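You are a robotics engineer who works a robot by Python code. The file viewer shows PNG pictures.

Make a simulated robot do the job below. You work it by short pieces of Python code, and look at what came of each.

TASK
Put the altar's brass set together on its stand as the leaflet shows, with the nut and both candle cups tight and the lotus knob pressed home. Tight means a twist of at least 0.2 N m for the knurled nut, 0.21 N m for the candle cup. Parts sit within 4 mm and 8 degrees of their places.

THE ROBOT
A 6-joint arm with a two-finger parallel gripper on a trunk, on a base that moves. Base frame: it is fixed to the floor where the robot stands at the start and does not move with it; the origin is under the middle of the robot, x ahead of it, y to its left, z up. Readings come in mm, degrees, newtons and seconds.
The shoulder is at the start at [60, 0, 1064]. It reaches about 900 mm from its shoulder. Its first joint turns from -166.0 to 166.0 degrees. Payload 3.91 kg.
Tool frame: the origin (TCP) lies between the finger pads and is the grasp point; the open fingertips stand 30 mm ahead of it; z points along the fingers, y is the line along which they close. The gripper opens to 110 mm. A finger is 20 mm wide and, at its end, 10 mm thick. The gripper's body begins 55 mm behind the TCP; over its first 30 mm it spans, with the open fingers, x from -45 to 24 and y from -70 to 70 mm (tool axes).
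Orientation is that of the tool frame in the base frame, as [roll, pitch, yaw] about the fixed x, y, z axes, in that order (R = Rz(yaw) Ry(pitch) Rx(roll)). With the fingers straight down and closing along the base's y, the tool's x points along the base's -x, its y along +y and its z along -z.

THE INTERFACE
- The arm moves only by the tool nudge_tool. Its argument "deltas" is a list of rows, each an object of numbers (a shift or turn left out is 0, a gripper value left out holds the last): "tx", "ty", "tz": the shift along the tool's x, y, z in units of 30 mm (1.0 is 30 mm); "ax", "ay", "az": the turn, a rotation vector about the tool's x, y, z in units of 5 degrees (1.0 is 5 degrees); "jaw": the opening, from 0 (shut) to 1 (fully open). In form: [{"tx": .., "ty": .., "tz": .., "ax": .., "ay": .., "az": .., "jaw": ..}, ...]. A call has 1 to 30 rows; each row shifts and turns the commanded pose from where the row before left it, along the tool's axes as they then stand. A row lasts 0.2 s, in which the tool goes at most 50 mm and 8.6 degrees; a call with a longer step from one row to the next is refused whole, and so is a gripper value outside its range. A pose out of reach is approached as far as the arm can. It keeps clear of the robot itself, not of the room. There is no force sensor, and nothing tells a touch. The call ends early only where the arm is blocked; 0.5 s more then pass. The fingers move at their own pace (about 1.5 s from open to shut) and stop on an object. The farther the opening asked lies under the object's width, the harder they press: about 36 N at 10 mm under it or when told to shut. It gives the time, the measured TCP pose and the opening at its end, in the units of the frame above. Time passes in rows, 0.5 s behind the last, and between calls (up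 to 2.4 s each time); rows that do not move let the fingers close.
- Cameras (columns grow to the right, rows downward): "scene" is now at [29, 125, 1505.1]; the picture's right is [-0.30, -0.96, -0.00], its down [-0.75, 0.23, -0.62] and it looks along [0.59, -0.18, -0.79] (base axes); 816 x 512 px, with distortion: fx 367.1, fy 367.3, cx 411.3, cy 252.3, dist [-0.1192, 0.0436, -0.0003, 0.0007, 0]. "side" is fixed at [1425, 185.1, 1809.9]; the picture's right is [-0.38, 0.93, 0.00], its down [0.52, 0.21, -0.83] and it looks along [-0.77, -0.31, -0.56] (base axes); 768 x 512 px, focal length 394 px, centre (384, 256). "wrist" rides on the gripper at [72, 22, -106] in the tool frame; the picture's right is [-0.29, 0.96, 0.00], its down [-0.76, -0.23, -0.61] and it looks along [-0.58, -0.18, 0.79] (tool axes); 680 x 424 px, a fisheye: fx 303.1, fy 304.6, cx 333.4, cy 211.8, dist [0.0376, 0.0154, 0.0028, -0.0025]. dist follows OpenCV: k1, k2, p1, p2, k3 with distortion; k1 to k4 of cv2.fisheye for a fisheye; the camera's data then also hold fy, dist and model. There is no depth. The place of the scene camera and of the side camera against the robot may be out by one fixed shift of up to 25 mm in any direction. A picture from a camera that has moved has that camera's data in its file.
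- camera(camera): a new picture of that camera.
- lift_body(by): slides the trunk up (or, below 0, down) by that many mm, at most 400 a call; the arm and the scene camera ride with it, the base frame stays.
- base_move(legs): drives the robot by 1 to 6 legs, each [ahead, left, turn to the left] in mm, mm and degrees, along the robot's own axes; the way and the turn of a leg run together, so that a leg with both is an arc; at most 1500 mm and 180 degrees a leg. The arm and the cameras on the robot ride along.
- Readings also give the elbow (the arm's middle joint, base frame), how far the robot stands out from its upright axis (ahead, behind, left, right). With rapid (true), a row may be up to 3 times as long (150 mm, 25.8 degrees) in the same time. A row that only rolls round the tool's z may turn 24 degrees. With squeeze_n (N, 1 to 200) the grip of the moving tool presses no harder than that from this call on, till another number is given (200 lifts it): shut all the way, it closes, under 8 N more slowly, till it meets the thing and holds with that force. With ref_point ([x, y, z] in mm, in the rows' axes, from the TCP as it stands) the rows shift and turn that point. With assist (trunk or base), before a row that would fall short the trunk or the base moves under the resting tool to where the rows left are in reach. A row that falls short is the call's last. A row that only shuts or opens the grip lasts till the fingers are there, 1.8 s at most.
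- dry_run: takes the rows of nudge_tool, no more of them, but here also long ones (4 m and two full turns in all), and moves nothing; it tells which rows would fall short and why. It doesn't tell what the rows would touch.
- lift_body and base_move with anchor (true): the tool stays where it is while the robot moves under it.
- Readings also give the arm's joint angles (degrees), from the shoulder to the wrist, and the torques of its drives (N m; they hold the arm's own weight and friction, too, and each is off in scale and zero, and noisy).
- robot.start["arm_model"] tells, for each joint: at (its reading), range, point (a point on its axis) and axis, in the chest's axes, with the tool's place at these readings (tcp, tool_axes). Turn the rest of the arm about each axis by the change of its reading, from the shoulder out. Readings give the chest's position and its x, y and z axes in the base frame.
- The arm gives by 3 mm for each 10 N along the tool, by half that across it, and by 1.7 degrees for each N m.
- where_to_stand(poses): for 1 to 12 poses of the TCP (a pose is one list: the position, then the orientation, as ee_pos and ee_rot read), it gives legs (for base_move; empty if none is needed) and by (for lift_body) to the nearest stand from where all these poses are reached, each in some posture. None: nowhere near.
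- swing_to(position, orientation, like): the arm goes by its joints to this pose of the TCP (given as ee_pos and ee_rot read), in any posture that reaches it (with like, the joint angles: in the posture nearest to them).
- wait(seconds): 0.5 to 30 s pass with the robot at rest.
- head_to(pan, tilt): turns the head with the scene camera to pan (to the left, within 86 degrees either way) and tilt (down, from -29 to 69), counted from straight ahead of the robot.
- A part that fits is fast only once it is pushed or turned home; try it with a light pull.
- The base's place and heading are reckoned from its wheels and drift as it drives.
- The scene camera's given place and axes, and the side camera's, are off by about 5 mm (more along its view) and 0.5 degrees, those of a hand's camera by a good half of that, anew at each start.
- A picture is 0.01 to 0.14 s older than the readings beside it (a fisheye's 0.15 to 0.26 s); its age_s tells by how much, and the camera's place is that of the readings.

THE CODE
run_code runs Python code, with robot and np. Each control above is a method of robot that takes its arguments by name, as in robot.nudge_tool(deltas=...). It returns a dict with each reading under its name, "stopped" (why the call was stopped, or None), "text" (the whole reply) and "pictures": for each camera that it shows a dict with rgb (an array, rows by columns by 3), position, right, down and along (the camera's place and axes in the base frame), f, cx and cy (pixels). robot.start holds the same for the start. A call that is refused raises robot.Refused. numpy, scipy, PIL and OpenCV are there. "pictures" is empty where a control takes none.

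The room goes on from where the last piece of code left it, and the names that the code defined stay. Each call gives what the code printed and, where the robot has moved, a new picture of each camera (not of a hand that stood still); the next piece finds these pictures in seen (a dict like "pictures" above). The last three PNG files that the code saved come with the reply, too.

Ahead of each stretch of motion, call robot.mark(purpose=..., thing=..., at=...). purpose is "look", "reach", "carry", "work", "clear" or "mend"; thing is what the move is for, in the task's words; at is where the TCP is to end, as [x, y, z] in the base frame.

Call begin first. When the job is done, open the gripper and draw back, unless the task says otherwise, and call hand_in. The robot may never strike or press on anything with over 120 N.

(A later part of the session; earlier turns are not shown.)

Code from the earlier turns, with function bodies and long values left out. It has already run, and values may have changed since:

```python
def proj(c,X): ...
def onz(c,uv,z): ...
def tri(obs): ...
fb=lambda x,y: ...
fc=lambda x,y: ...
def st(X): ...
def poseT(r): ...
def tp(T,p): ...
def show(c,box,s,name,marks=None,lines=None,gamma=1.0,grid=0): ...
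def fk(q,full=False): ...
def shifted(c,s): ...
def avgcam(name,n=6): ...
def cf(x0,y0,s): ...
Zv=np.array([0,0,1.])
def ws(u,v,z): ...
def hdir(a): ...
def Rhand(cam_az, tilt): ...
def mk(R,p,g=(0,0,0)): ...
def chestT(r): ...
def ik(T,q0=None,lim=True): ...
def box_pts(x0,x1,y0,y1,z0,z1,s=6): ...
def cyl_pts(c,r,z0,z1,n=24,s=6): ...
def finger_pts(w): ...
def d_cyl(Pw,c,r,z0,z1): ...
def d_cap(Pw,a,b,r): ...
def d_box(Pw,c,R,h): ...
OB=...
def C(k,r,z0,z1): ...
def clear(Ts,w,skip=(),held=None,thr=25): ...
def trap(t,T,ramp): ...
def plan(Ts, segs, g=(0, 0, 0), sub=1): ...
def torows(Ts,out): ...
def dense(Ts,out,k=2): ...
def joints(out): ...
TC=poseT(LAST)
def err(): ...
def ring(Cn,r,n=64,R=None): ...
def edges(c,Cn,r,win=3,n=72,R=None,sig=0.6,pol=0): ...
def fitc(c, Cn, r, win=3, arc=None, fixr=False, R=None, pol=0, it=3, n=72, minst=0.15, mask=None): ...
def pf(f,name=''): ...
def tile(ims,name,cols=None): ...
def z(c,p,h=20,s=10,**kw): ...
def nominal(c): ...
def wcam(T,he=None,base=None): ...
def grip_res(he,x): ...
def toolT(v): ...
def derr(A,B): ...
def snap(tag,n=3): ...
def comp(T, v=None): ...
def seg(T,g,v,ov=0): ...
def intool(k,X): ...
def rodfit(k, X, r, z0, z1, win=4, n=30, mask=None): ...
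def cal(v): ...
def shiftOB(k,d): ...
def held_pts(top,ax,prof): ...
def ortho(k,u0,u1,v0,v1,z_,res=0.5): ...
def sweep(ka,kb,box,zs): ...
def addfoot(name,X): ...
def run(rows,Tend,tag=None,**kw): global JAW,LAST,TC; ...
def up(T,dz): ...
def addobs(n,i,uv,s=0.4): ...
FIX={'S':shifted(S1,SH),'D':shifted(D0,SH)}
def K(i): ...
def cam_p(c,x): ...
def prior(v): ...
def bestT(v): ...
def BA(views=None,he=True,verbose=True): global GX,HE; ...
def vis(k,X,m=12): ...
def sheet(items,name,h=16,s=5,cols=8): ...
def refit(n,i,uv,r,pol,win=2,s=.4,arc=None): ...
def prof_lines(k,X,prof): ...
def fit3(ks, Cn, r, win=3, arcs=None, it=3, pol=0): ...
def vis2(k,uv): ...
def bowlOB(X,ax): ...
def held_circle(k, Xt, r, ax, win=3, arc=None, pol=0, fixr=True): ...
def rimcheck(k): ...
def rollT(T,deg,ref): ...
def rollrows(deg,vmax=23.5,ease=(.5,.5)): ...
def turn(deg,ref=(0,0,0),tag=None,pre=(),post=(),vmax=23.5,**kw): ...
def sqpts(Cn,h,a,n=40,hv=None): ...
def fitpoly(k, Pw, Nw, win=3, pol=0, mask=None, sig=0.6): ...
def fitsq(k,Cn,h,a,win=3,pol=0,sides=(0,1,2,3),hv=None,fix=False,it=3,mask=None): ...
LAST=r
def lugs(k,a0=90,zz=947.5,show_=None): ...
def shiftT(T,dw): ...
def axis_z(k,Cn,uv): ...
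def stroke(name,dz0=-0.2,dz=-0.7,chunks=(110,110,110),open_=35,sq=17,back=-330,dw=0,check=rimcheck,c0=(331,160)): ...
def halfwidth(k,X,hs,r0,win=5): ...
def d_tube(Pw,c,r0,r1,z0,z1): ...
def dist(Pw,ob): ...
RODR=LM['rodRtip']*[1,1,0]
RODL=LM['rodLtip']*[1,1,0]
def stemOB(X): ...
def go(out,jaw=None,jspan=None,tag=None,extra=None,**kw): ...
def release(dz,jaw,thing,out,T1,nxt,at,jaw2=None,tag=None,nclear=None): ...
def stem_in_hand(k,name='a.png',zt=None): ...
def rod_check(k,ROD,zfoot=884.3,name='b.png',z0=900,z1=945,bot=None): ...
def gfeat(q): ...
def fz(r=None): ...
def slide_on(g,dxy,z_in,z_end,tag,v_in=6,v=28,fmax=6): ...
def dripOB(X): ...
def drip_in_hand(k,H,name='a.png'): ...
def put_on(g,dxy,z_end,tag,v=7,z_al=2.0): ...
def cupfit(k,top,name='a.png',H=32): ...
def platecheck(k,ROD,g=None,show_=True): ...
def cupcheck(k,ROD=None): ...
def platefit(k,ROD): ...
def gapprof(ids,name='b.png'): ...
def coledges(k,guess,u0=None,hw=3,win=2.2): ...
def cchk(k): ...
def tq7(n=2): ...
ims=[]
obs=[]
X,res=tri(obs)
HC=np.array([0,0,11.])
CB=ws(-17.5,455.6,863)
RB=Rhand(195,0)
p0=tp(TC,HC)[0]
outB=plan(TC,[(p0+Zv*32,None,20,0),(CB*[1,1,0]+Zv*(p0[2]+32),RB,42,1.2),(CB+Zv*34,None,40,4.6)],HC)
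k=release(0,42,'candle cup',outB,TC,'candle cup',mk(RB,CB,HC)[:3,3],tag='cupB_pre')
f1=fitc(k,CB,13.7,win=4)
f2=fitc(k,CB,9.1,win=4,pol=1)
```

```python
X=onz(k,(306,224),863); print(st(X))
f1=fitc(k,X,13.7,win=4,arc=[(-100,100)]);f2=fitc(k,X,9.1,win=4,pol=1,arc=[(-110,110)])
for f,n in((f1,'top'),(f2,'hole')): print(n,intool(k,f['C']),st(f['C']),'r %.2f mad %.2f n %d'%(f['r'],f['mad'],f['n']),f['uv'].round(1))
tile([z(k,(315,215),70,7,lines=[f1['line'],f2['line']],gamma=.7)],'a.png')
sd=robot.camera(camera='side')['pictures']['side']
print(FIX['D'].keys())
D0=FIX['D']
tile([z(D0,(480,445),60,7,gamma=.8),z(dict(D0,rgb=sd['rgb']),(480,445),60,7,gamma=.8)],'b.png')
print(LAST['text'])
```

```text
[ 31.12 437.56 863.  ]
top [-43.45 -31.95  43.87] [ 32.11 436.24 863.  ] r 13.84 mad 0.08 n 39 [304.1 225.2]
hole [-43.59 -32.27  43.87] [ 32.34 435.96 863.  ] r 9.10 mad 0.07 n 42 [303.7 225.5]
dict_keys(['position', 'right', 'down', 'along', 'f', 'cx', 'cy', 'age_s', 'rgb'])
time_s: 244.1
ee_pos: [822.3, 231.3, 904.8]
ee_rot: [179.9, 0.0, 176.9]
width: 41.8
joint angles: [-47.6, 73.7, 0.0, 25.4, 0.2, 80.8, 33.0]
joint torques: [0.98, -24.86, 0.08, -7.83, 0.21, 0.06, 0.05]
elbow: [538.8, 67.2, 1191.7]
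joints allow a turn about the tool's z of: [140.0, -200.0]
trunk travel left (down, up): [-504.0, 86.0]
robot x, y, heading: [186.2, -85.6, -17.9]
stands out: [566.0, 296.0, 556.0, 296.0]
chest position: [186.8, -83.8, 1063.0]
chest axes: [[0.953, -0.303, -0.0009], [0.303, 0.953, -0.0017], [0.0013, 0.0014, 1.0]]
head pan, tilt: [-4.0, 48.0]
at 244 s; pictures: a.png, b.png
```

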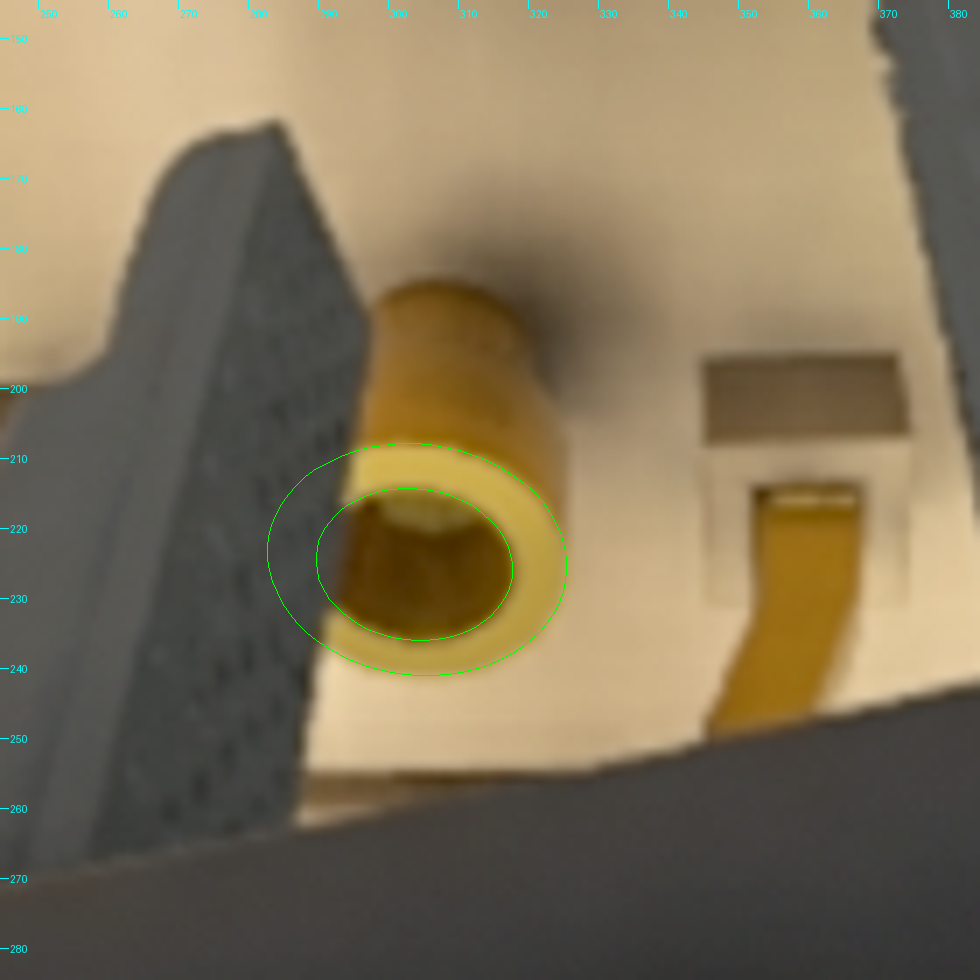

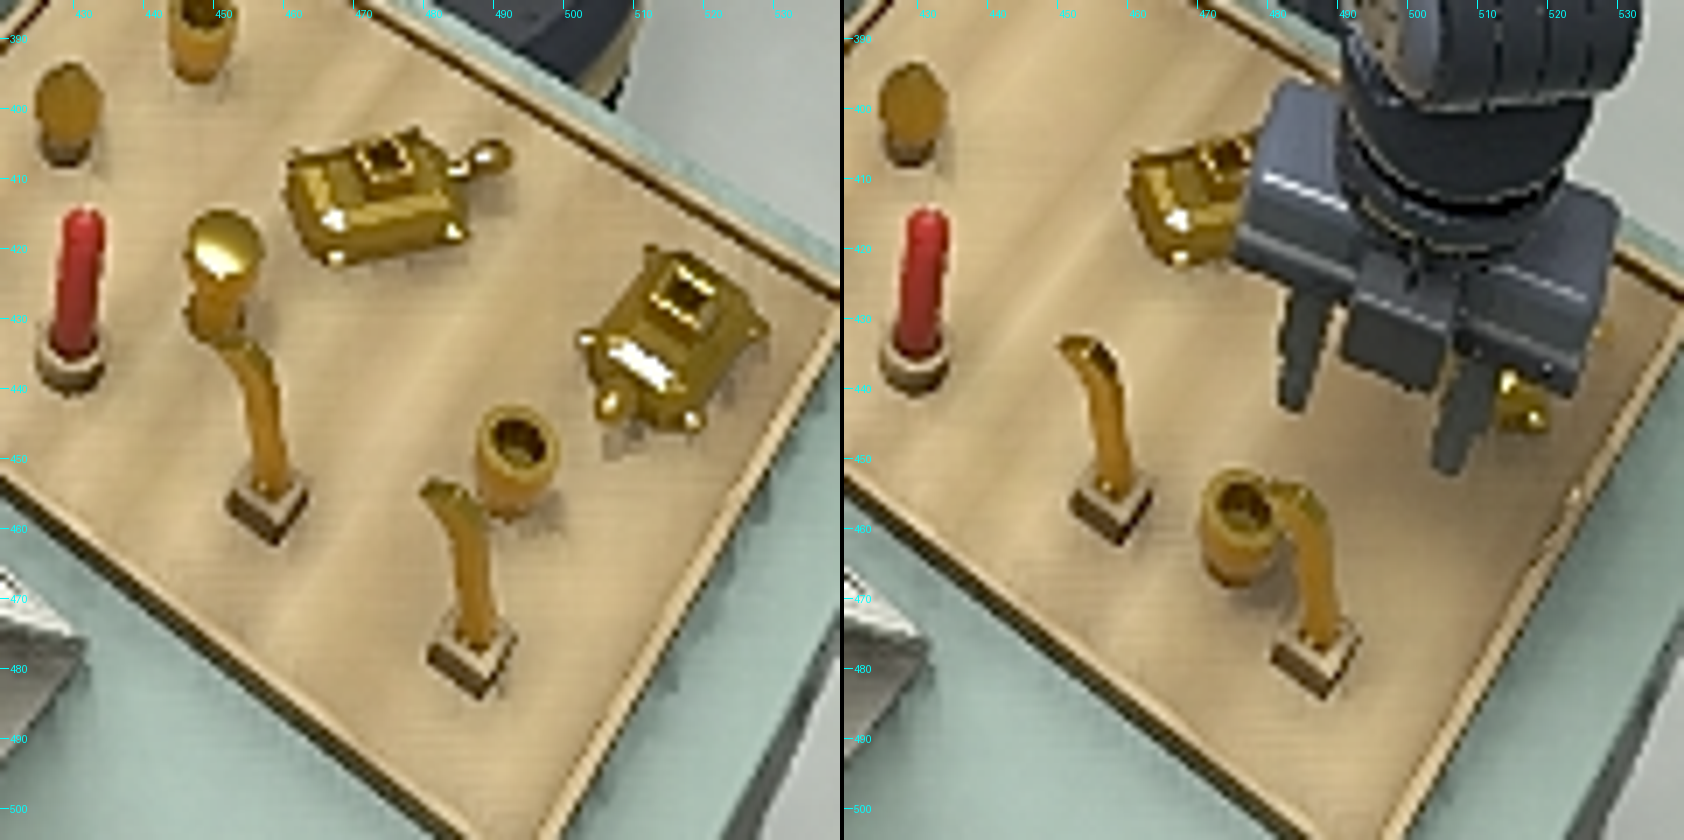

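```python
CB=ws(32.2,436.1,863)
OB['cupB']=[('cyl',CB*[1,1,0],13.8,828,863.5)]
for tilt in (0,3,5,7,10,13):
    T=mk(Rhand(223.7,-tilt),CB,HC)
    q=ik(T); r=robot.dry_run(deltas=torows(TC,[T]))
    print(tilt,np.round(q[0] if isinstance(q,tuple) else q,1),q[1] if isinstance(q,tuple) else '',r['text'][:250])
H2=ws(42,462,875); H1=ws(42,382,875)
ims=[]
for i in (8,9,10,22,23,52,53,64,65,77,79,80):
    kk=K(i); p=proj(kk,H2)[0]; print(i,kk['tag'],st(kk['position']),p.round(0))
    if 0<p[0]<680 and 0<p[1]<424: ims.append(z(kk,p,45,5,gamma=.8))
tile(ims,'a.png',4)
```

```text
0 [-43.3  82.4   0.   12.8   0.1  84.7  -0. ] 0.0 every row is in reach
3 [-43.3  78.6   0.   20.8   0.1  77.5  -0.1] 0.0 every row is in reach
5 [-43.3  76.5   0.   25.2   0.1  73.2  -0.1] 0.0 every row is in reach
7 [-43.3  74.7   0.   29.1   0.1  69.1  -0.1] 0.0 every row is in reach
10 [-43.3  72.4   0.   34.2   0.1  63.3  -0.1] 0.0 every row is in reach
13 [-43.3  70.4   0.   38.9   0.1  57.7  -0.1] 0.0 every row is in reach
8 foot2_beside [  -3.09  117.16 1192.53] [645. 133.]
9 foot2_on [  -5.15  167.88 1154.97] [638. 141.]
10 foot2_down [  -4.72  168.75 1033.37] [740. 143.]
22 nut_pre [  58.99  304.53 1051.42] [148. 157.]
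23 nut_grip [ 57.28 307.33 995.71] [106. 200.]
52 stem1_above [ -68.35  123.69 1185.21] [536. 196.]
53 stem1_down [ -67.62  122.66 1066.61] [582. 254.]
64 cupA_over [  76.4   131.23 1174.22] [ 80. 128.]
65 cupA_on [  76.6   130.54 1140.29] [ 62. 140.]
77 cupA_tight [ -70.81  133.95 1134.61] [578. 191.]
79 cupA_tight3 [ -57.59  187.72 1134.62] [631. -14.]
80 cupB_pre [ -92.17  459.88 1012.56] [345. 248.]
at 244 s; pictures: scene, wrist, side, a.png
```

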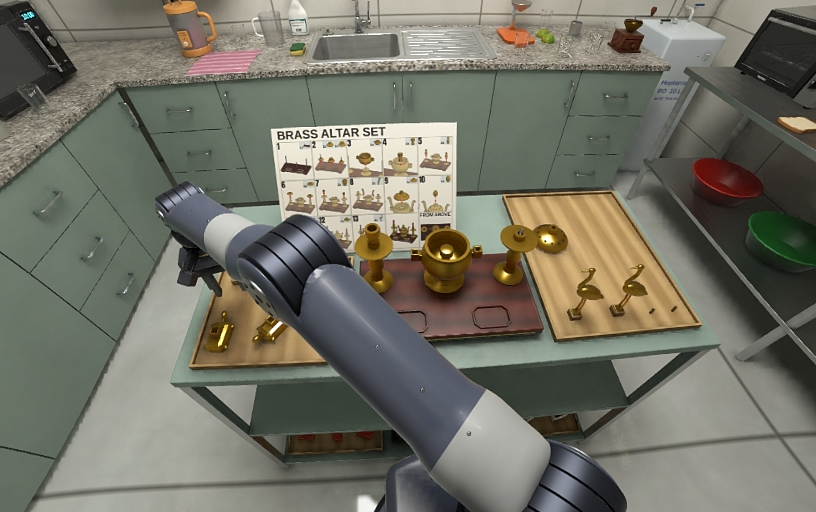

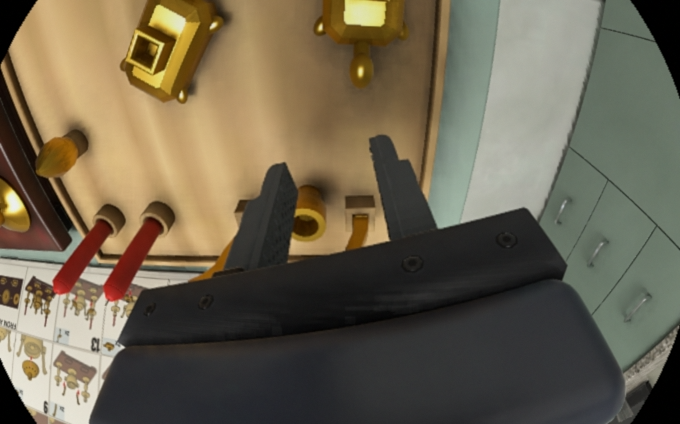

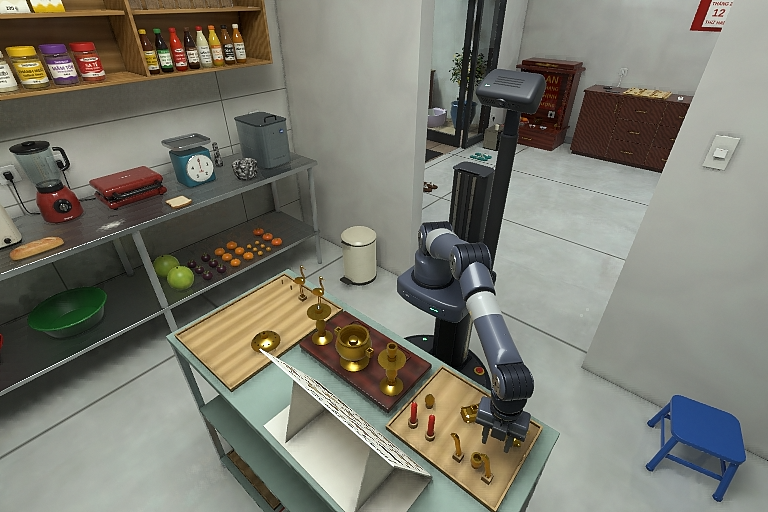

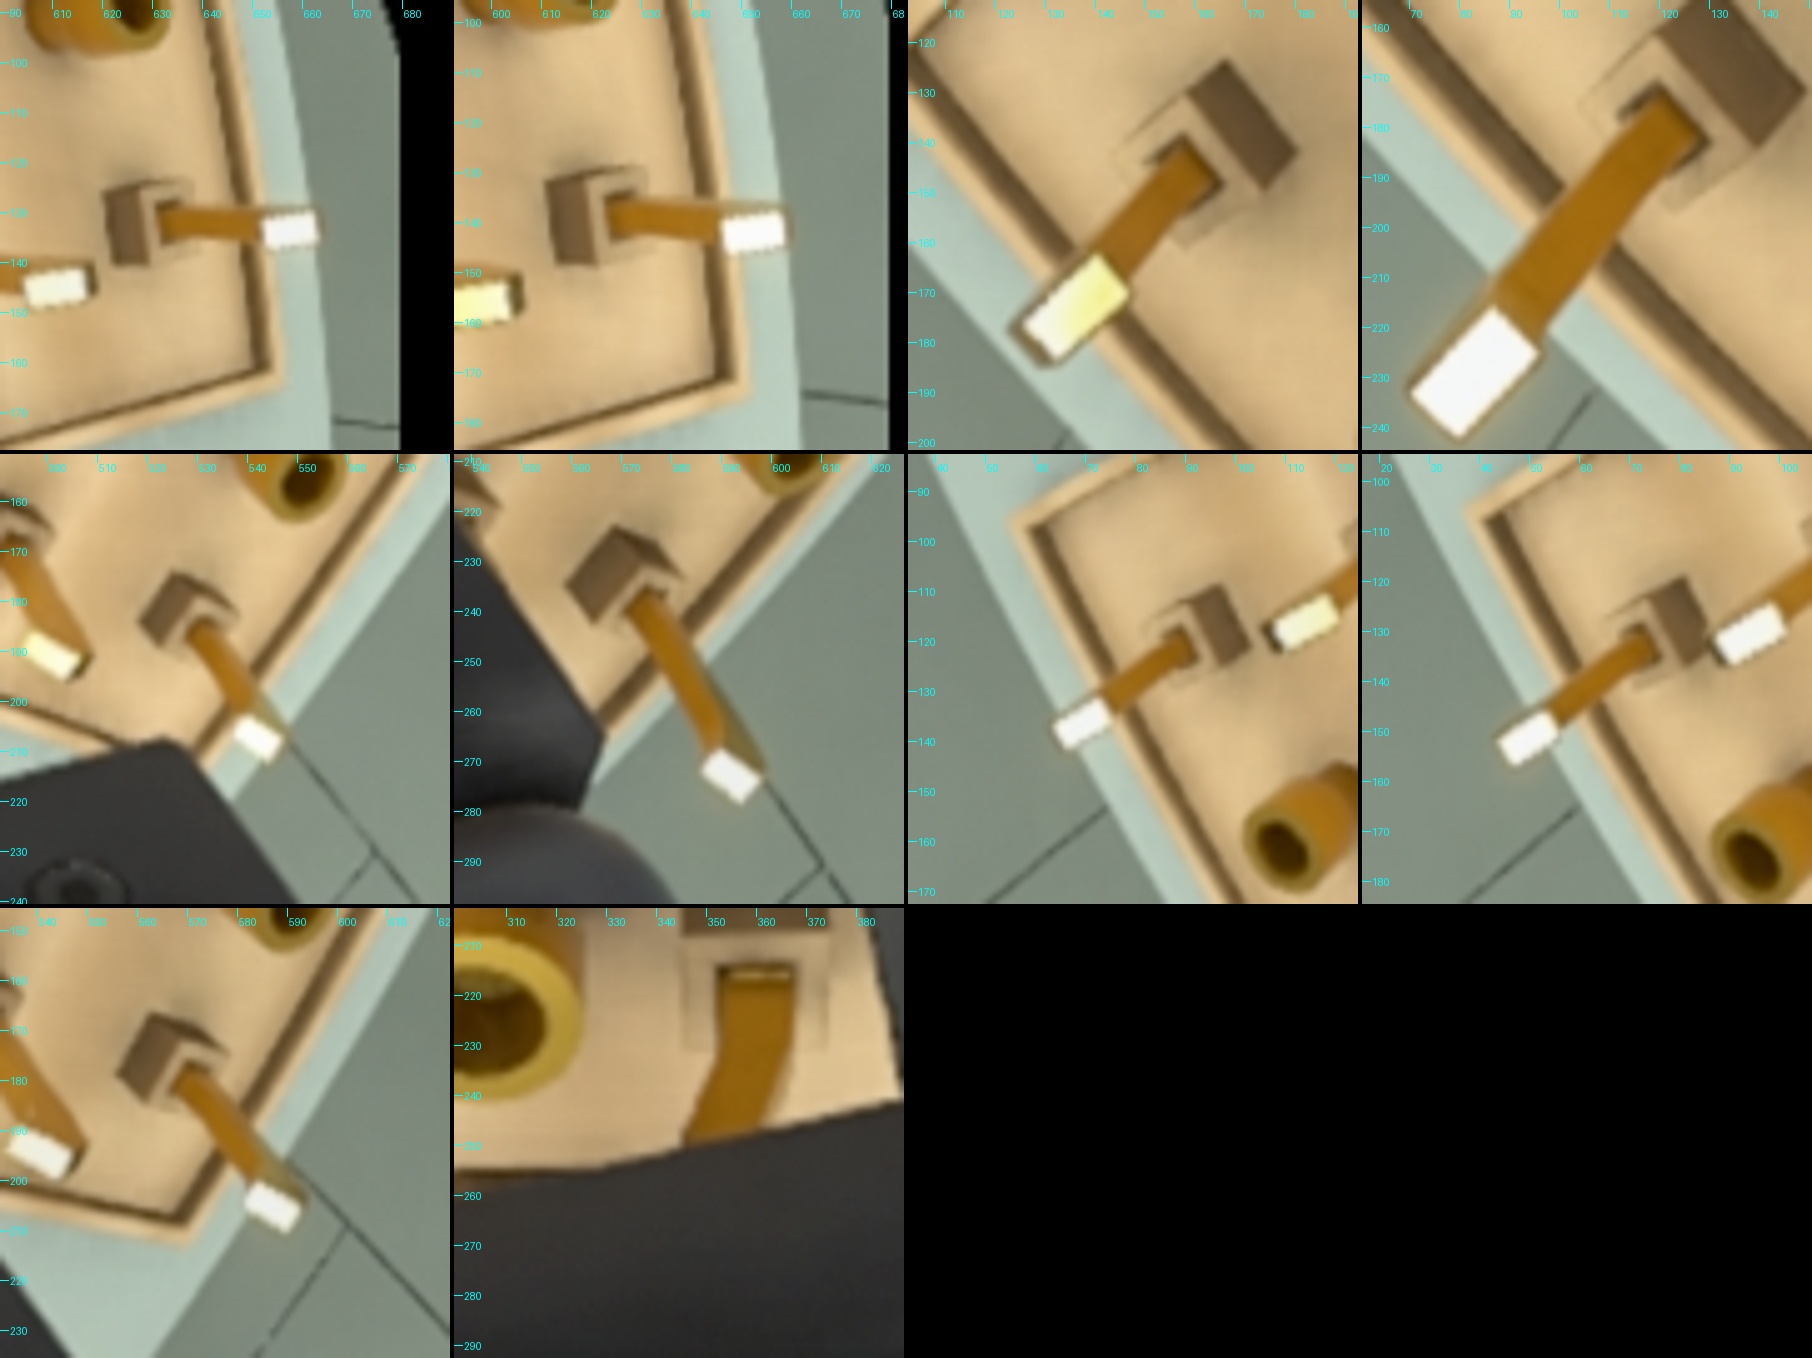

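```python
tile([z(K(23),(85,228),22,14,gamma=1),z(K(22),(134,173),18,17,gamma=1),z(K(53),(592,272),14,22,gamma=1),z(K(77),(587,205),14,22,gamma=1),z(K(9),(652,142),14,22,gamma=1),z(K(65),(50,151),14,22,gamma=1)],'a.png',3)
```

```text
at 244 s; pictures: a.png
```

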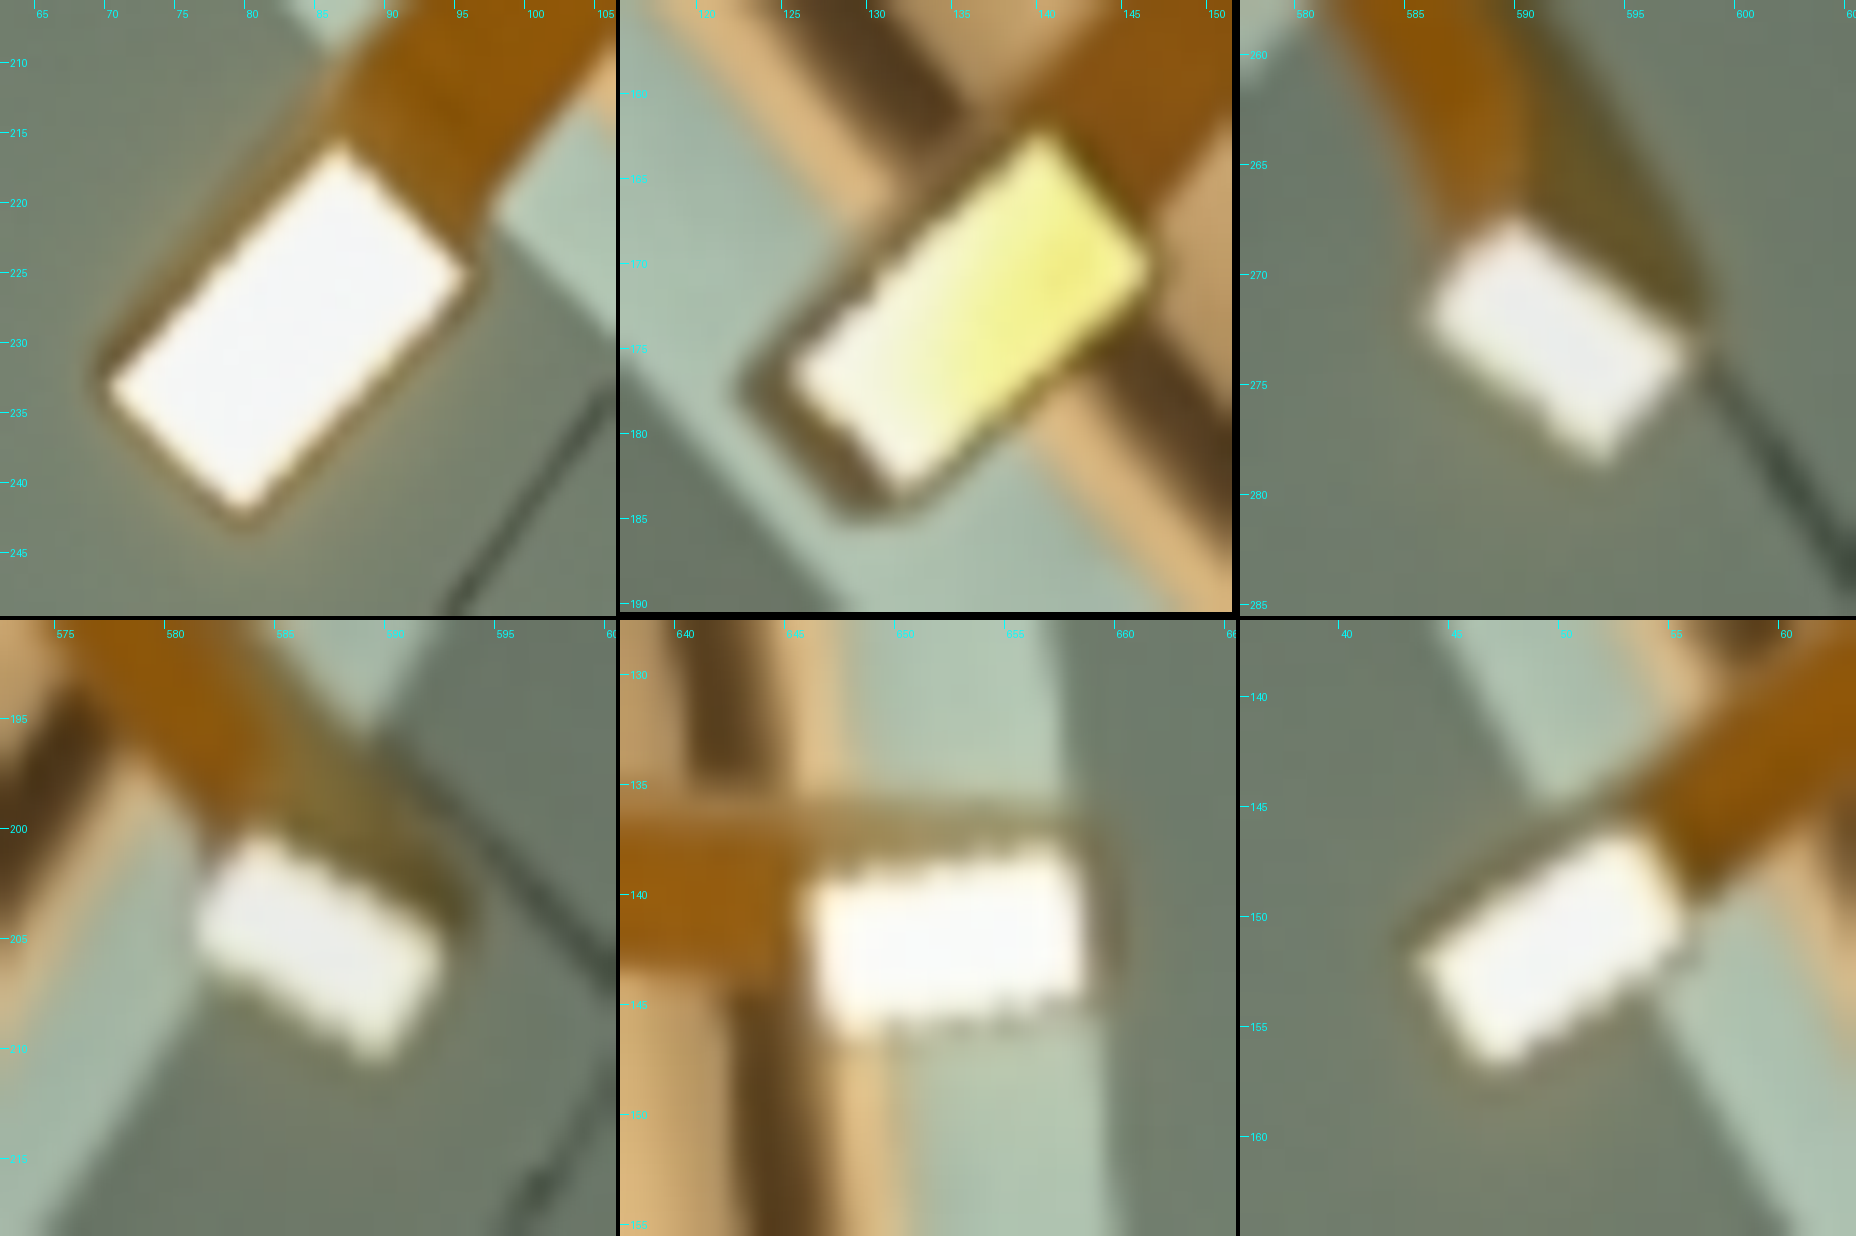

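```python
# corners: near(-v)/far(+v) x (+u / -u)
cor={'near+u':{23:(86.8,215.8),22:(140.3,162.0),53:(585.8,272.0),77:(581.3,205.8),9:(647.0,146.5),65:(53.3,145.8)},
'near-u':{23:(96.2,225),22:(146.8,170.3),53:(589.8,267.2),77:(584.2,200.2),9:(645.8,139.3),65:(56.3,151.3)},
'far+u':{23:(70,233),22:(125.3,176.3),53:(594,278.8),77:(590,210.8),9:(658.8,144.8),65:(43.5,152)},
'far-u':{23:(80,242.3),22:(132,184),53:(598,273.8),77:(593,205.3),9:(658,137.5),65:(47,157.2)}}
for n,o in cor.items():
    X,res=tri([(K(i),uv) for i,uv in o.items()]); print(n,st(X),res)
k=K(80)
for nm,c in (('h2',(42,474)),):
    for zz in (840,842,844):
        print(zz,[st(onz(k,uv,zz)).round(1).tolist() for uv in ((345,207.7),(374.3,206.8),(352,214),(368,213.5))])
print([st(onz(k,uv,828)).round(1).tolist() for uv in ((345,195.5),(372.7,195))])
```

```text
near+u [ 45.27 443.19 904.64] [0.6, 0.4, 0.7, 1.0, 0.6, 0.5]
near-u [ 38.43 444.46 903.39] [0.9, 0.4, 0.5, 0.6, 0.9, 0.8]
far+u [ 45.12 452.98 912.66] [0.7, 0.1, 0.5, 0.8, 0.8, 0.6]
far-u [ 38.27 454.42 911.27] [0.8, 0.4, 0.4, 0.6, 0.8, 0.8]
840 [[36.2, 463.2, 840.0], [36.2, 484.1, 840.0], [42.1, 468.2, 840.0], [42.1, 479.8, 840.0]]
842 [[34.7, 463.2, 842.0], [34.7, 483.8, 842.0], [40.5, 468.1, 842.0], [40.5, 479.5, 842.0]]
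844 [[33.3, 463.1, 844.0], [33.3, 483.5, 844.0], [39.0, 468.0, 844.0], [39.0, 479.3, 844.0]]
[[34.0, 463.6, 828.0], [34.3, 484.1, 828.0]]
at 244 s; pictures: none, as the robot has not moved
```

```python
def hOB(u,v,sg=-1,z0=843):
    P=[ws(u,v,z0),ws(u-.5,v+sg*1,z0+20),ws(u-1.5,v+sg*7,z0+40),ws(u-2,v+sg*15,z0+54),ws(u-2.3,v+sg*24.5,z0+64.5)]
    return [('cap',P[i],P[i+1],7) for i in range(4)]
BOXR=OB['stand'][0][2]
OB['h2']=hOB(44.2,473.7); OB['h1']=hOB(44,393.7)
OB['hold2']=[('box',ws(44.2,473.7,835),BOXR,np.array([10.5,10.5,8.]))]; OB['hold1']=[('box',ws(44,393.7,835),BOXR,np.array([10.5,10.5,8.]))]
RB=Rhand(232,0); ex=hdir(52)
outB=plan(TC,[(CB-ex*5+Zv*27,RB,16,0),(CB,None,9,0.8)],HC)
print(len(outB),clear(dense(TC,outB,4),38,thr=18)); print(joints(outB))
for T in outB: print(st(tp(T,HC)[0]))
print(robot.dry_run(deltas=torows(TC,outB))['text'][:500])
```

```text
12 {('fing', 'cupB'): (5.2, 34), ('fing', 'h2'): (11.8, 47), ('fing', 'h1'): (8.1, 32), ('fing', 'hold1'): (6.2, 47), ('fing', 'hold2'): (12.8, 47), ('body', 'h2'): (14.6, 47), ('fing', 'table'): (17.0, 47)}
('qmin', array([-47.28,  73.67,   0.  ,  12.82,   0.06,  81.25,  -8.4 ]), 'qmax', array([-43.25,  82.41,   0.  ,  24.97,   0.06,  85.36,  31.06]), 'end', array([-43.31,  82.41,   0.  ,  12.82,   0.06,  84.67,  -8.35]), 'step', array([0.9 , 1.18, 0.  , 2.17, 0.14, 0.99, 8.82]))
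[-15.53 454.61 896.7 ]
[ -9.6  451.63 895.81]
[ -0.17 446.89 894.4 ]
[  9.8  441.87 892.9 ]
[ 19.57 436.96 891.43]
[ 26.28 433.59 890.43]
[ 29.12 432.29 889.37]
[ 29.63 432.81 885.51]
[ 30.47 433.88 878.21]
[ 31.41 435.09 869.93]
[ 32.   435.85 864.73]
[ 32.2 436.1 863. ]
every row is in reach
at 244 s; pictures: scene, wrist, side
```

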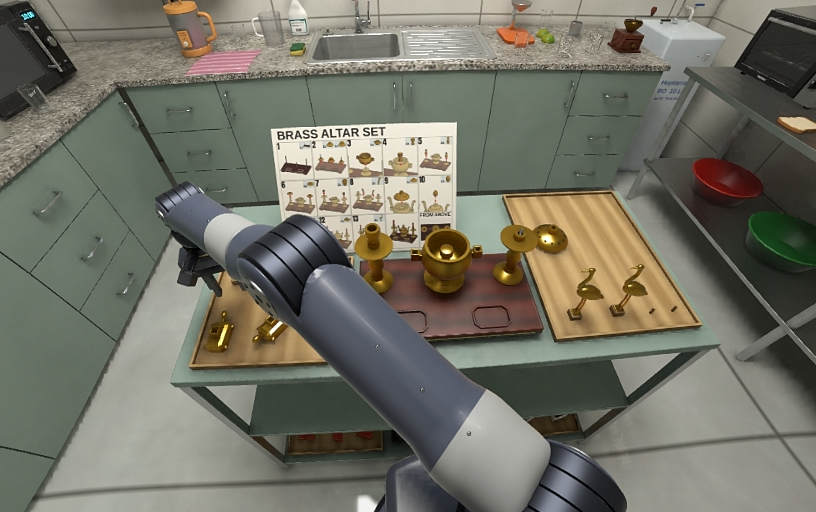

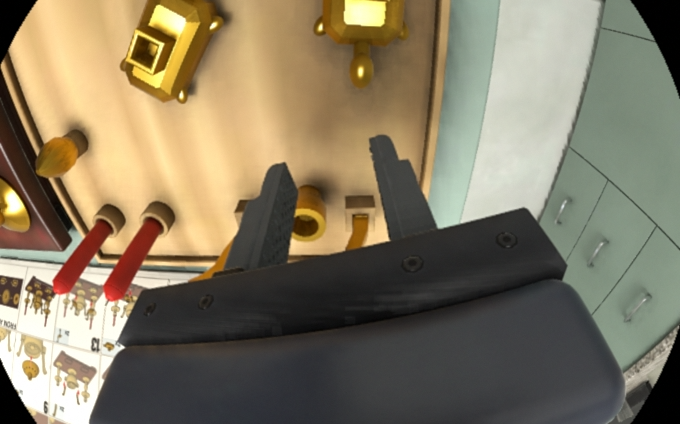

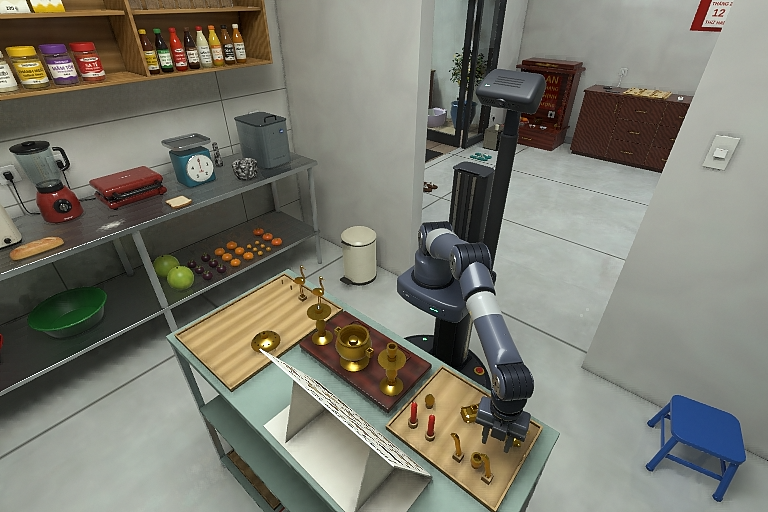

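```python
HC=np.array([0,0,12.5])
robot.mark(purpose='reach',thing='candle cup',at=mk(RB,CB,HC)[:3,3].tolist())
out=plan(TC,[(CB-ex*4+Zv*27,RB,16,0)],HC)
k=go(out,jaw=39,tag='cupB_pre2',extra=[{},{}])
f1=fitc(k,CB,13.7,win=4);f2=fitc(k,CB,9.1,win=4,pol=1)
for f,n in((f1,'top'),(f2,'hole')): print(n,intool(k,f['C']),st(f['C']),'r %.2f mad %.2f n %d'%(f['r'],f['mad'],f['n']),f['uv'].round(1))
print(derr(k['T'],TC))
tile([z(k,proj(k,CB-Zv*10)[0],70,6,lines=[f1['line'],f2['line']],gamma=.7)],'a.png')
```

```text
t 246.1 stopped None w 39.0 err ([-1.71, 1.79, -1.9], [-0.14, -0.02, 0.3]) q [-43.5, 79.1, 0.0, 15.3, -0.1, 85.6, -8.5] tq [0.8, -26.05, 0.08, -7.44, 0.25, -0.07, 0.07] chest [186.9, -83.9, 1063.1]
 view 81 cupB_pre2 cam-cmd ([-2.12, 2.17, -0.63], [-0.06, -0.11, 0.35])
top [-4.07 -0.63 39.34] [ 32.22 436.2  863.  ] r 13.89 mad 0.07 n 70 [332.4 163.9]
hole [-4.12 -0.61 39.34] [ 32.24 436.26 863.  ] r 9.22 mad 0.07 n 69 [332.4 163.9]
([-0.55, 0.49, -0.16], [-0.1, -0.06, 0.32])
at 246 s; pictures: scene, wrist, side, a.png
```

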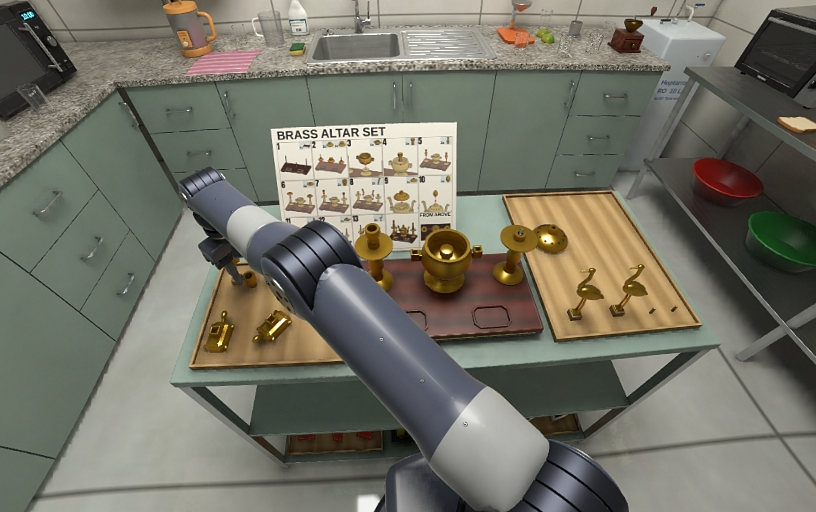

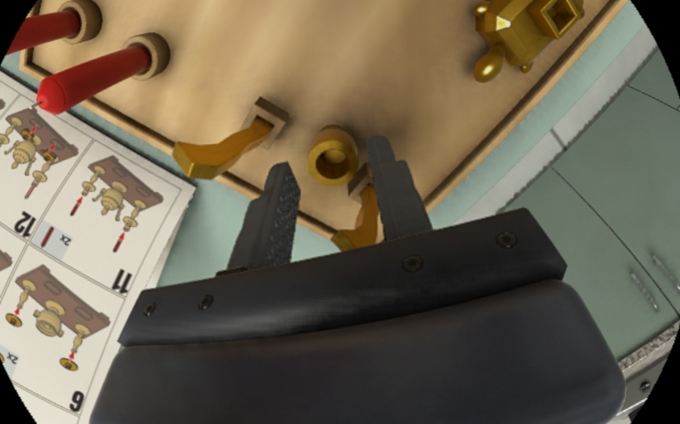

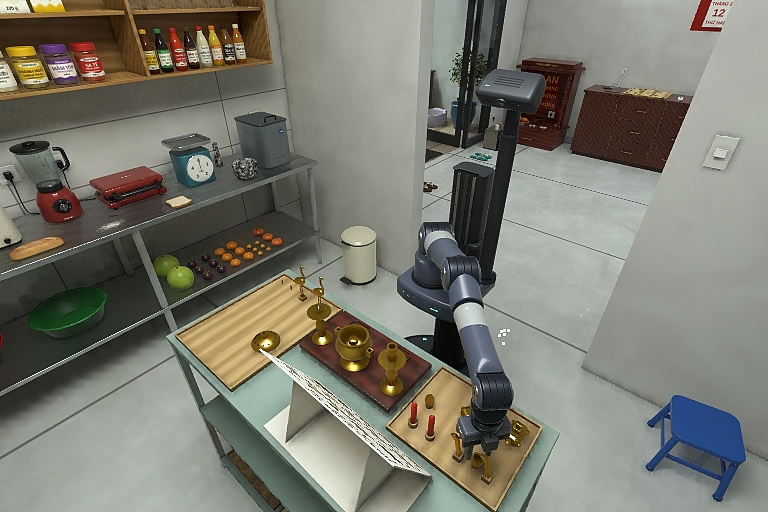

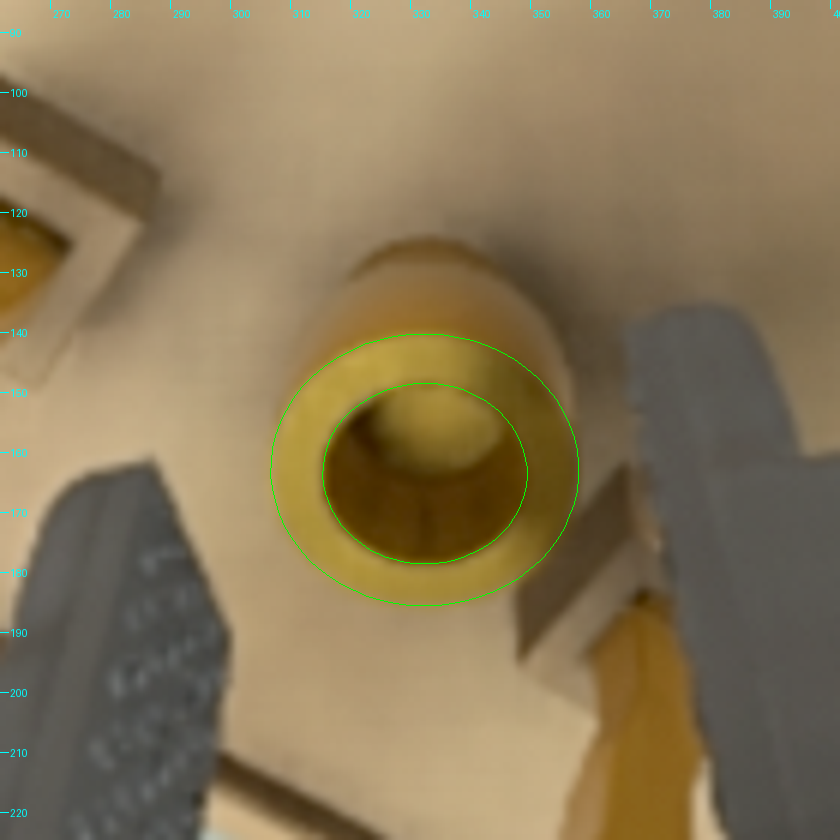

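```python
tgt=ws(32.2,435.6,863)
k=go(plan(TC,[(tgt,None,10,0)],HC),extra=[{},{'jaw':0},{}],tag='cupB_grip',squeeze_n=34)
print(fz())
top=tp(k['T'],[0,0,12])[0]
f1=fitc(k,top,13.7,win=3,arc=[(40,140),(215,320)]);f2=fitc(k,top,9.1,win=3,pol=1)
for f,n in((f1,'top'),(f2,'hole')): print(n,intool(k,f['C']),st(f['C']),'r %.2f mad %.2f n %d'%(f['r'],f['mad'],f['n']),f['uv'].round(1))
f3=fitc(k,top-Zv*35,9.5,win=3,arc=[(225,315)],fixr=True); print(intool(k,f3['C']))
tile([z(k,proj(k,top-Zv*10)[0],50,8,lines=[f1['line'],f2['line'],f3['line']],gamma=.7)],'a.png')
```

```text
t 248.6 stopped None w 26.8 err ([-1.87, 1.78, -1.2], [-0.14, -0.02, 0.3]) q [-43.6, 82.5, 0.0, 12.8, -0.1, 84.7, -8.4] tq [0.92, -26.07, 0.02, -7.74, 0.2, 0.01, 0.08] chest [186.9, -83.9, 1063.0]
 view 82 cupB_grip cam-cmd ([-1.85, 1.54, -1.05], [-0.11, -0.03, 0.36])
0.7
top [ 0.23 -0.1  12.  ] [ 31.63 435.67 863.4 ] r 13.80 mad 0.05 n 36 [330.5 184.2]
hole [-0.49 -0.3  12.  ] [ 32.22 436.12 863.4 ] r 8.59 mad 0.18 n 68 [330.5 185.6]
[ 0.14  0.02 47.  ]
at 249 s; pictures: scene, wrist, side, a.png
```

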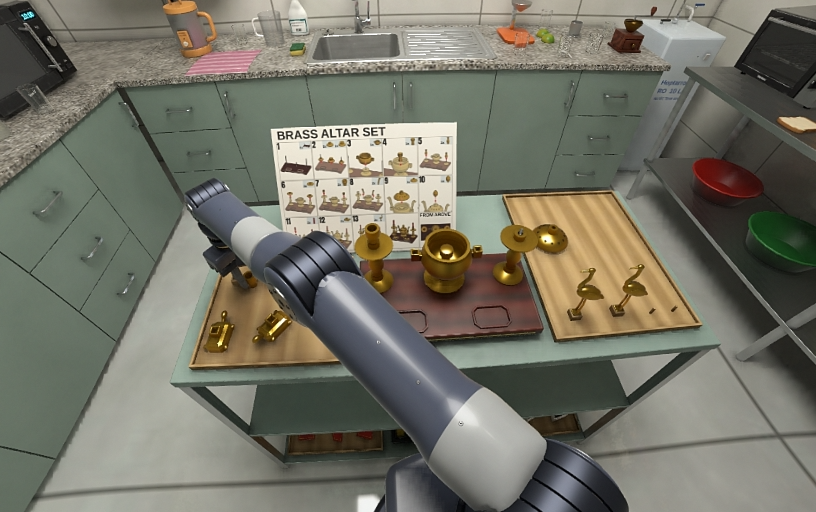

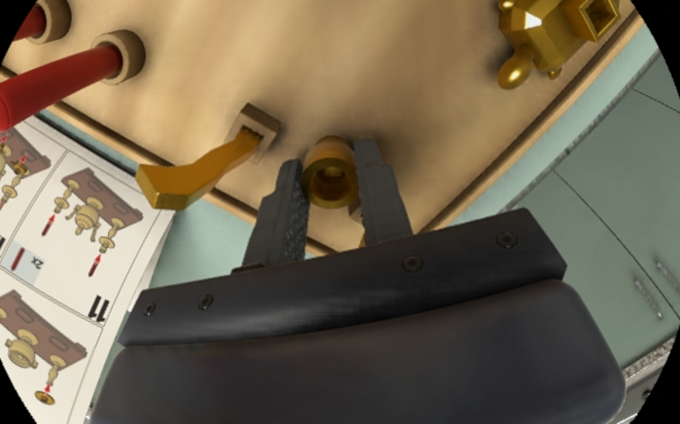

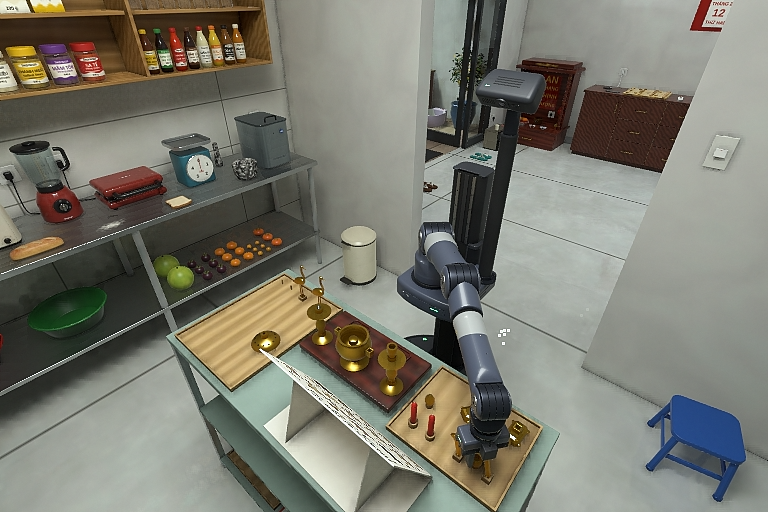

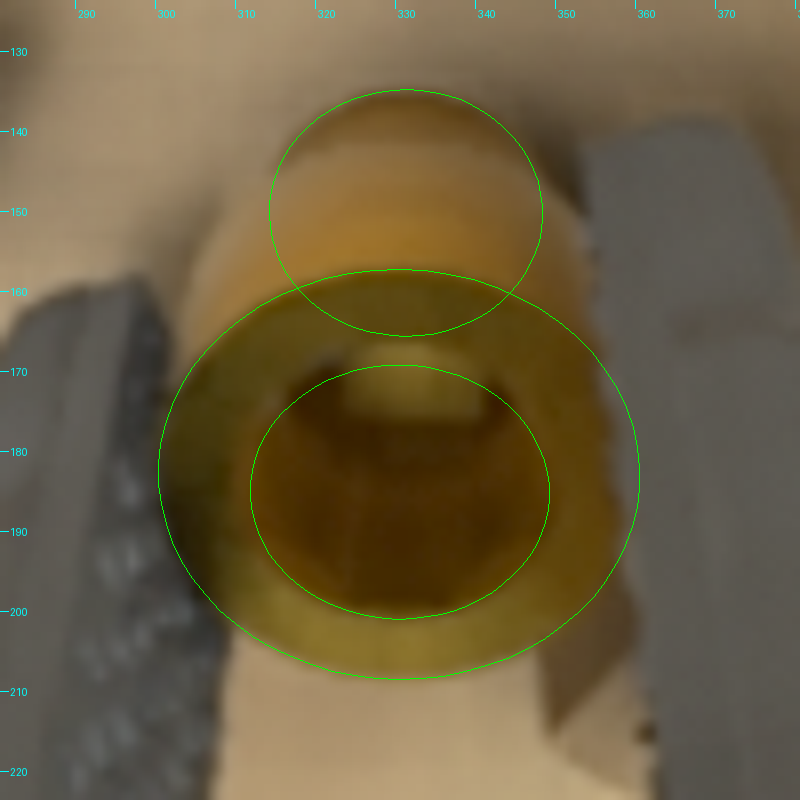

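```python
GB=np.array([0.25,0,46.8]); OB.pop('cupB',None); ROD=RODR
p0=tp(TC,GB)[0]; s0=st(p0); print(s0)
RR_=Rhand(322,0)
tgt=ws(*st(RODR)[:2],995.5+28)
out=plan(TC,[(p0+Zv*14,None,10,0),(ws(s0[0]-38,s0[1]+2,s0[2]+26),None,16,1.4),(ws(s0[0]-38,s0[1]+2,1038),None,36,2.6),(ws(*st(RODR)[:2],1038),RR_,44,4.8),(tgt,None,8,3.0)],GB)
print(len(out))
hp=held_pts(GB-[0,0,35],np.array([0,0,1.]),[(0,13.8),(17,13.8),(35,9.5)])
print(hp.min(0),hp.max(0))
print(clear(dense(TC,out,3),27,held=hp,thr=25)); print(joints(out))
for T in out: print(st(tp(T,GB)[0]))
print(robot.dry_run(deltas=torows(TC,out))['text'][:500])
```

```text
[ 32.05 435.4  828.7 ]
25
[-13.55 -13.8  -23.2 ] [14.05 13.8  11.8 ]
{('fing', 'table'): (19.5, 0), ('fing', 'h1'): (12.5, 0), ('fing', 'h2'): (6.7, 9), ('fing', 'hold2'): (13.2, 0), ('fing', 'hold1'): (9.7, 0), ('body', 'h2'): (17.2, 0), ('held', 'h1'): (23.6, 0), ('held', 'h2'): (0.7, 4)}
('qmin', array([ -45.68,   28.53,    0.  ,   13.04,    0.05,   75.35, -154.96]), 'qmax', array([13.28, 81.92,  0.  , 74.85,  0.13, 89.34, -5.97]), 'end', array([  13.28,   31.38,    0.  ,   73.26,    0.13,   75.35, -154.96]), 'step', array([ 4.95,  6.35,  0.  ,  6.97,  0.16,  3.34, 11.18]))
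[ 32.05 435.4  831.72]
[ 31.46 435.43 839.58]
[ 26.41 435.7  844.47]
[ 16.2  436.24 847.7 ]
[  3.85 436.89 856.32]
[ -3.63 437.28 875.47]
[ -5.95 437.4  905.01]
[ -5.87 432.12 938.1 ]
[ -5.54 412.14 971.2 ]
[  -4.96  377.41 1003.58]
[  -4.29  336.97 1026.44]
[  -3.63  296.52 1037.13]
[  -2.96  256.08 1038.  ]
[  -2.29  215.64 1038.  ]
[  -1.62  175.19 1038.  ]
[  -0.95  134.75 1038.  ]
[  -0.28   94.31 1038.  ]
[   0.38   53.87 1038.  ]
[   1.05   13.42 1038.  ]
[   1.72  -27.02 1038.  ]
[   2.39  -67.46 1038.  ]
[   3.04 -106.72 1036.34]
[   3.48 -133.79 1030.96]
[   3.69 -145.98 1025.37]
[   3.7  -146.75 1023.5 ]
every row is in reach
at 249 s; pictures: scene, wrist, side
```

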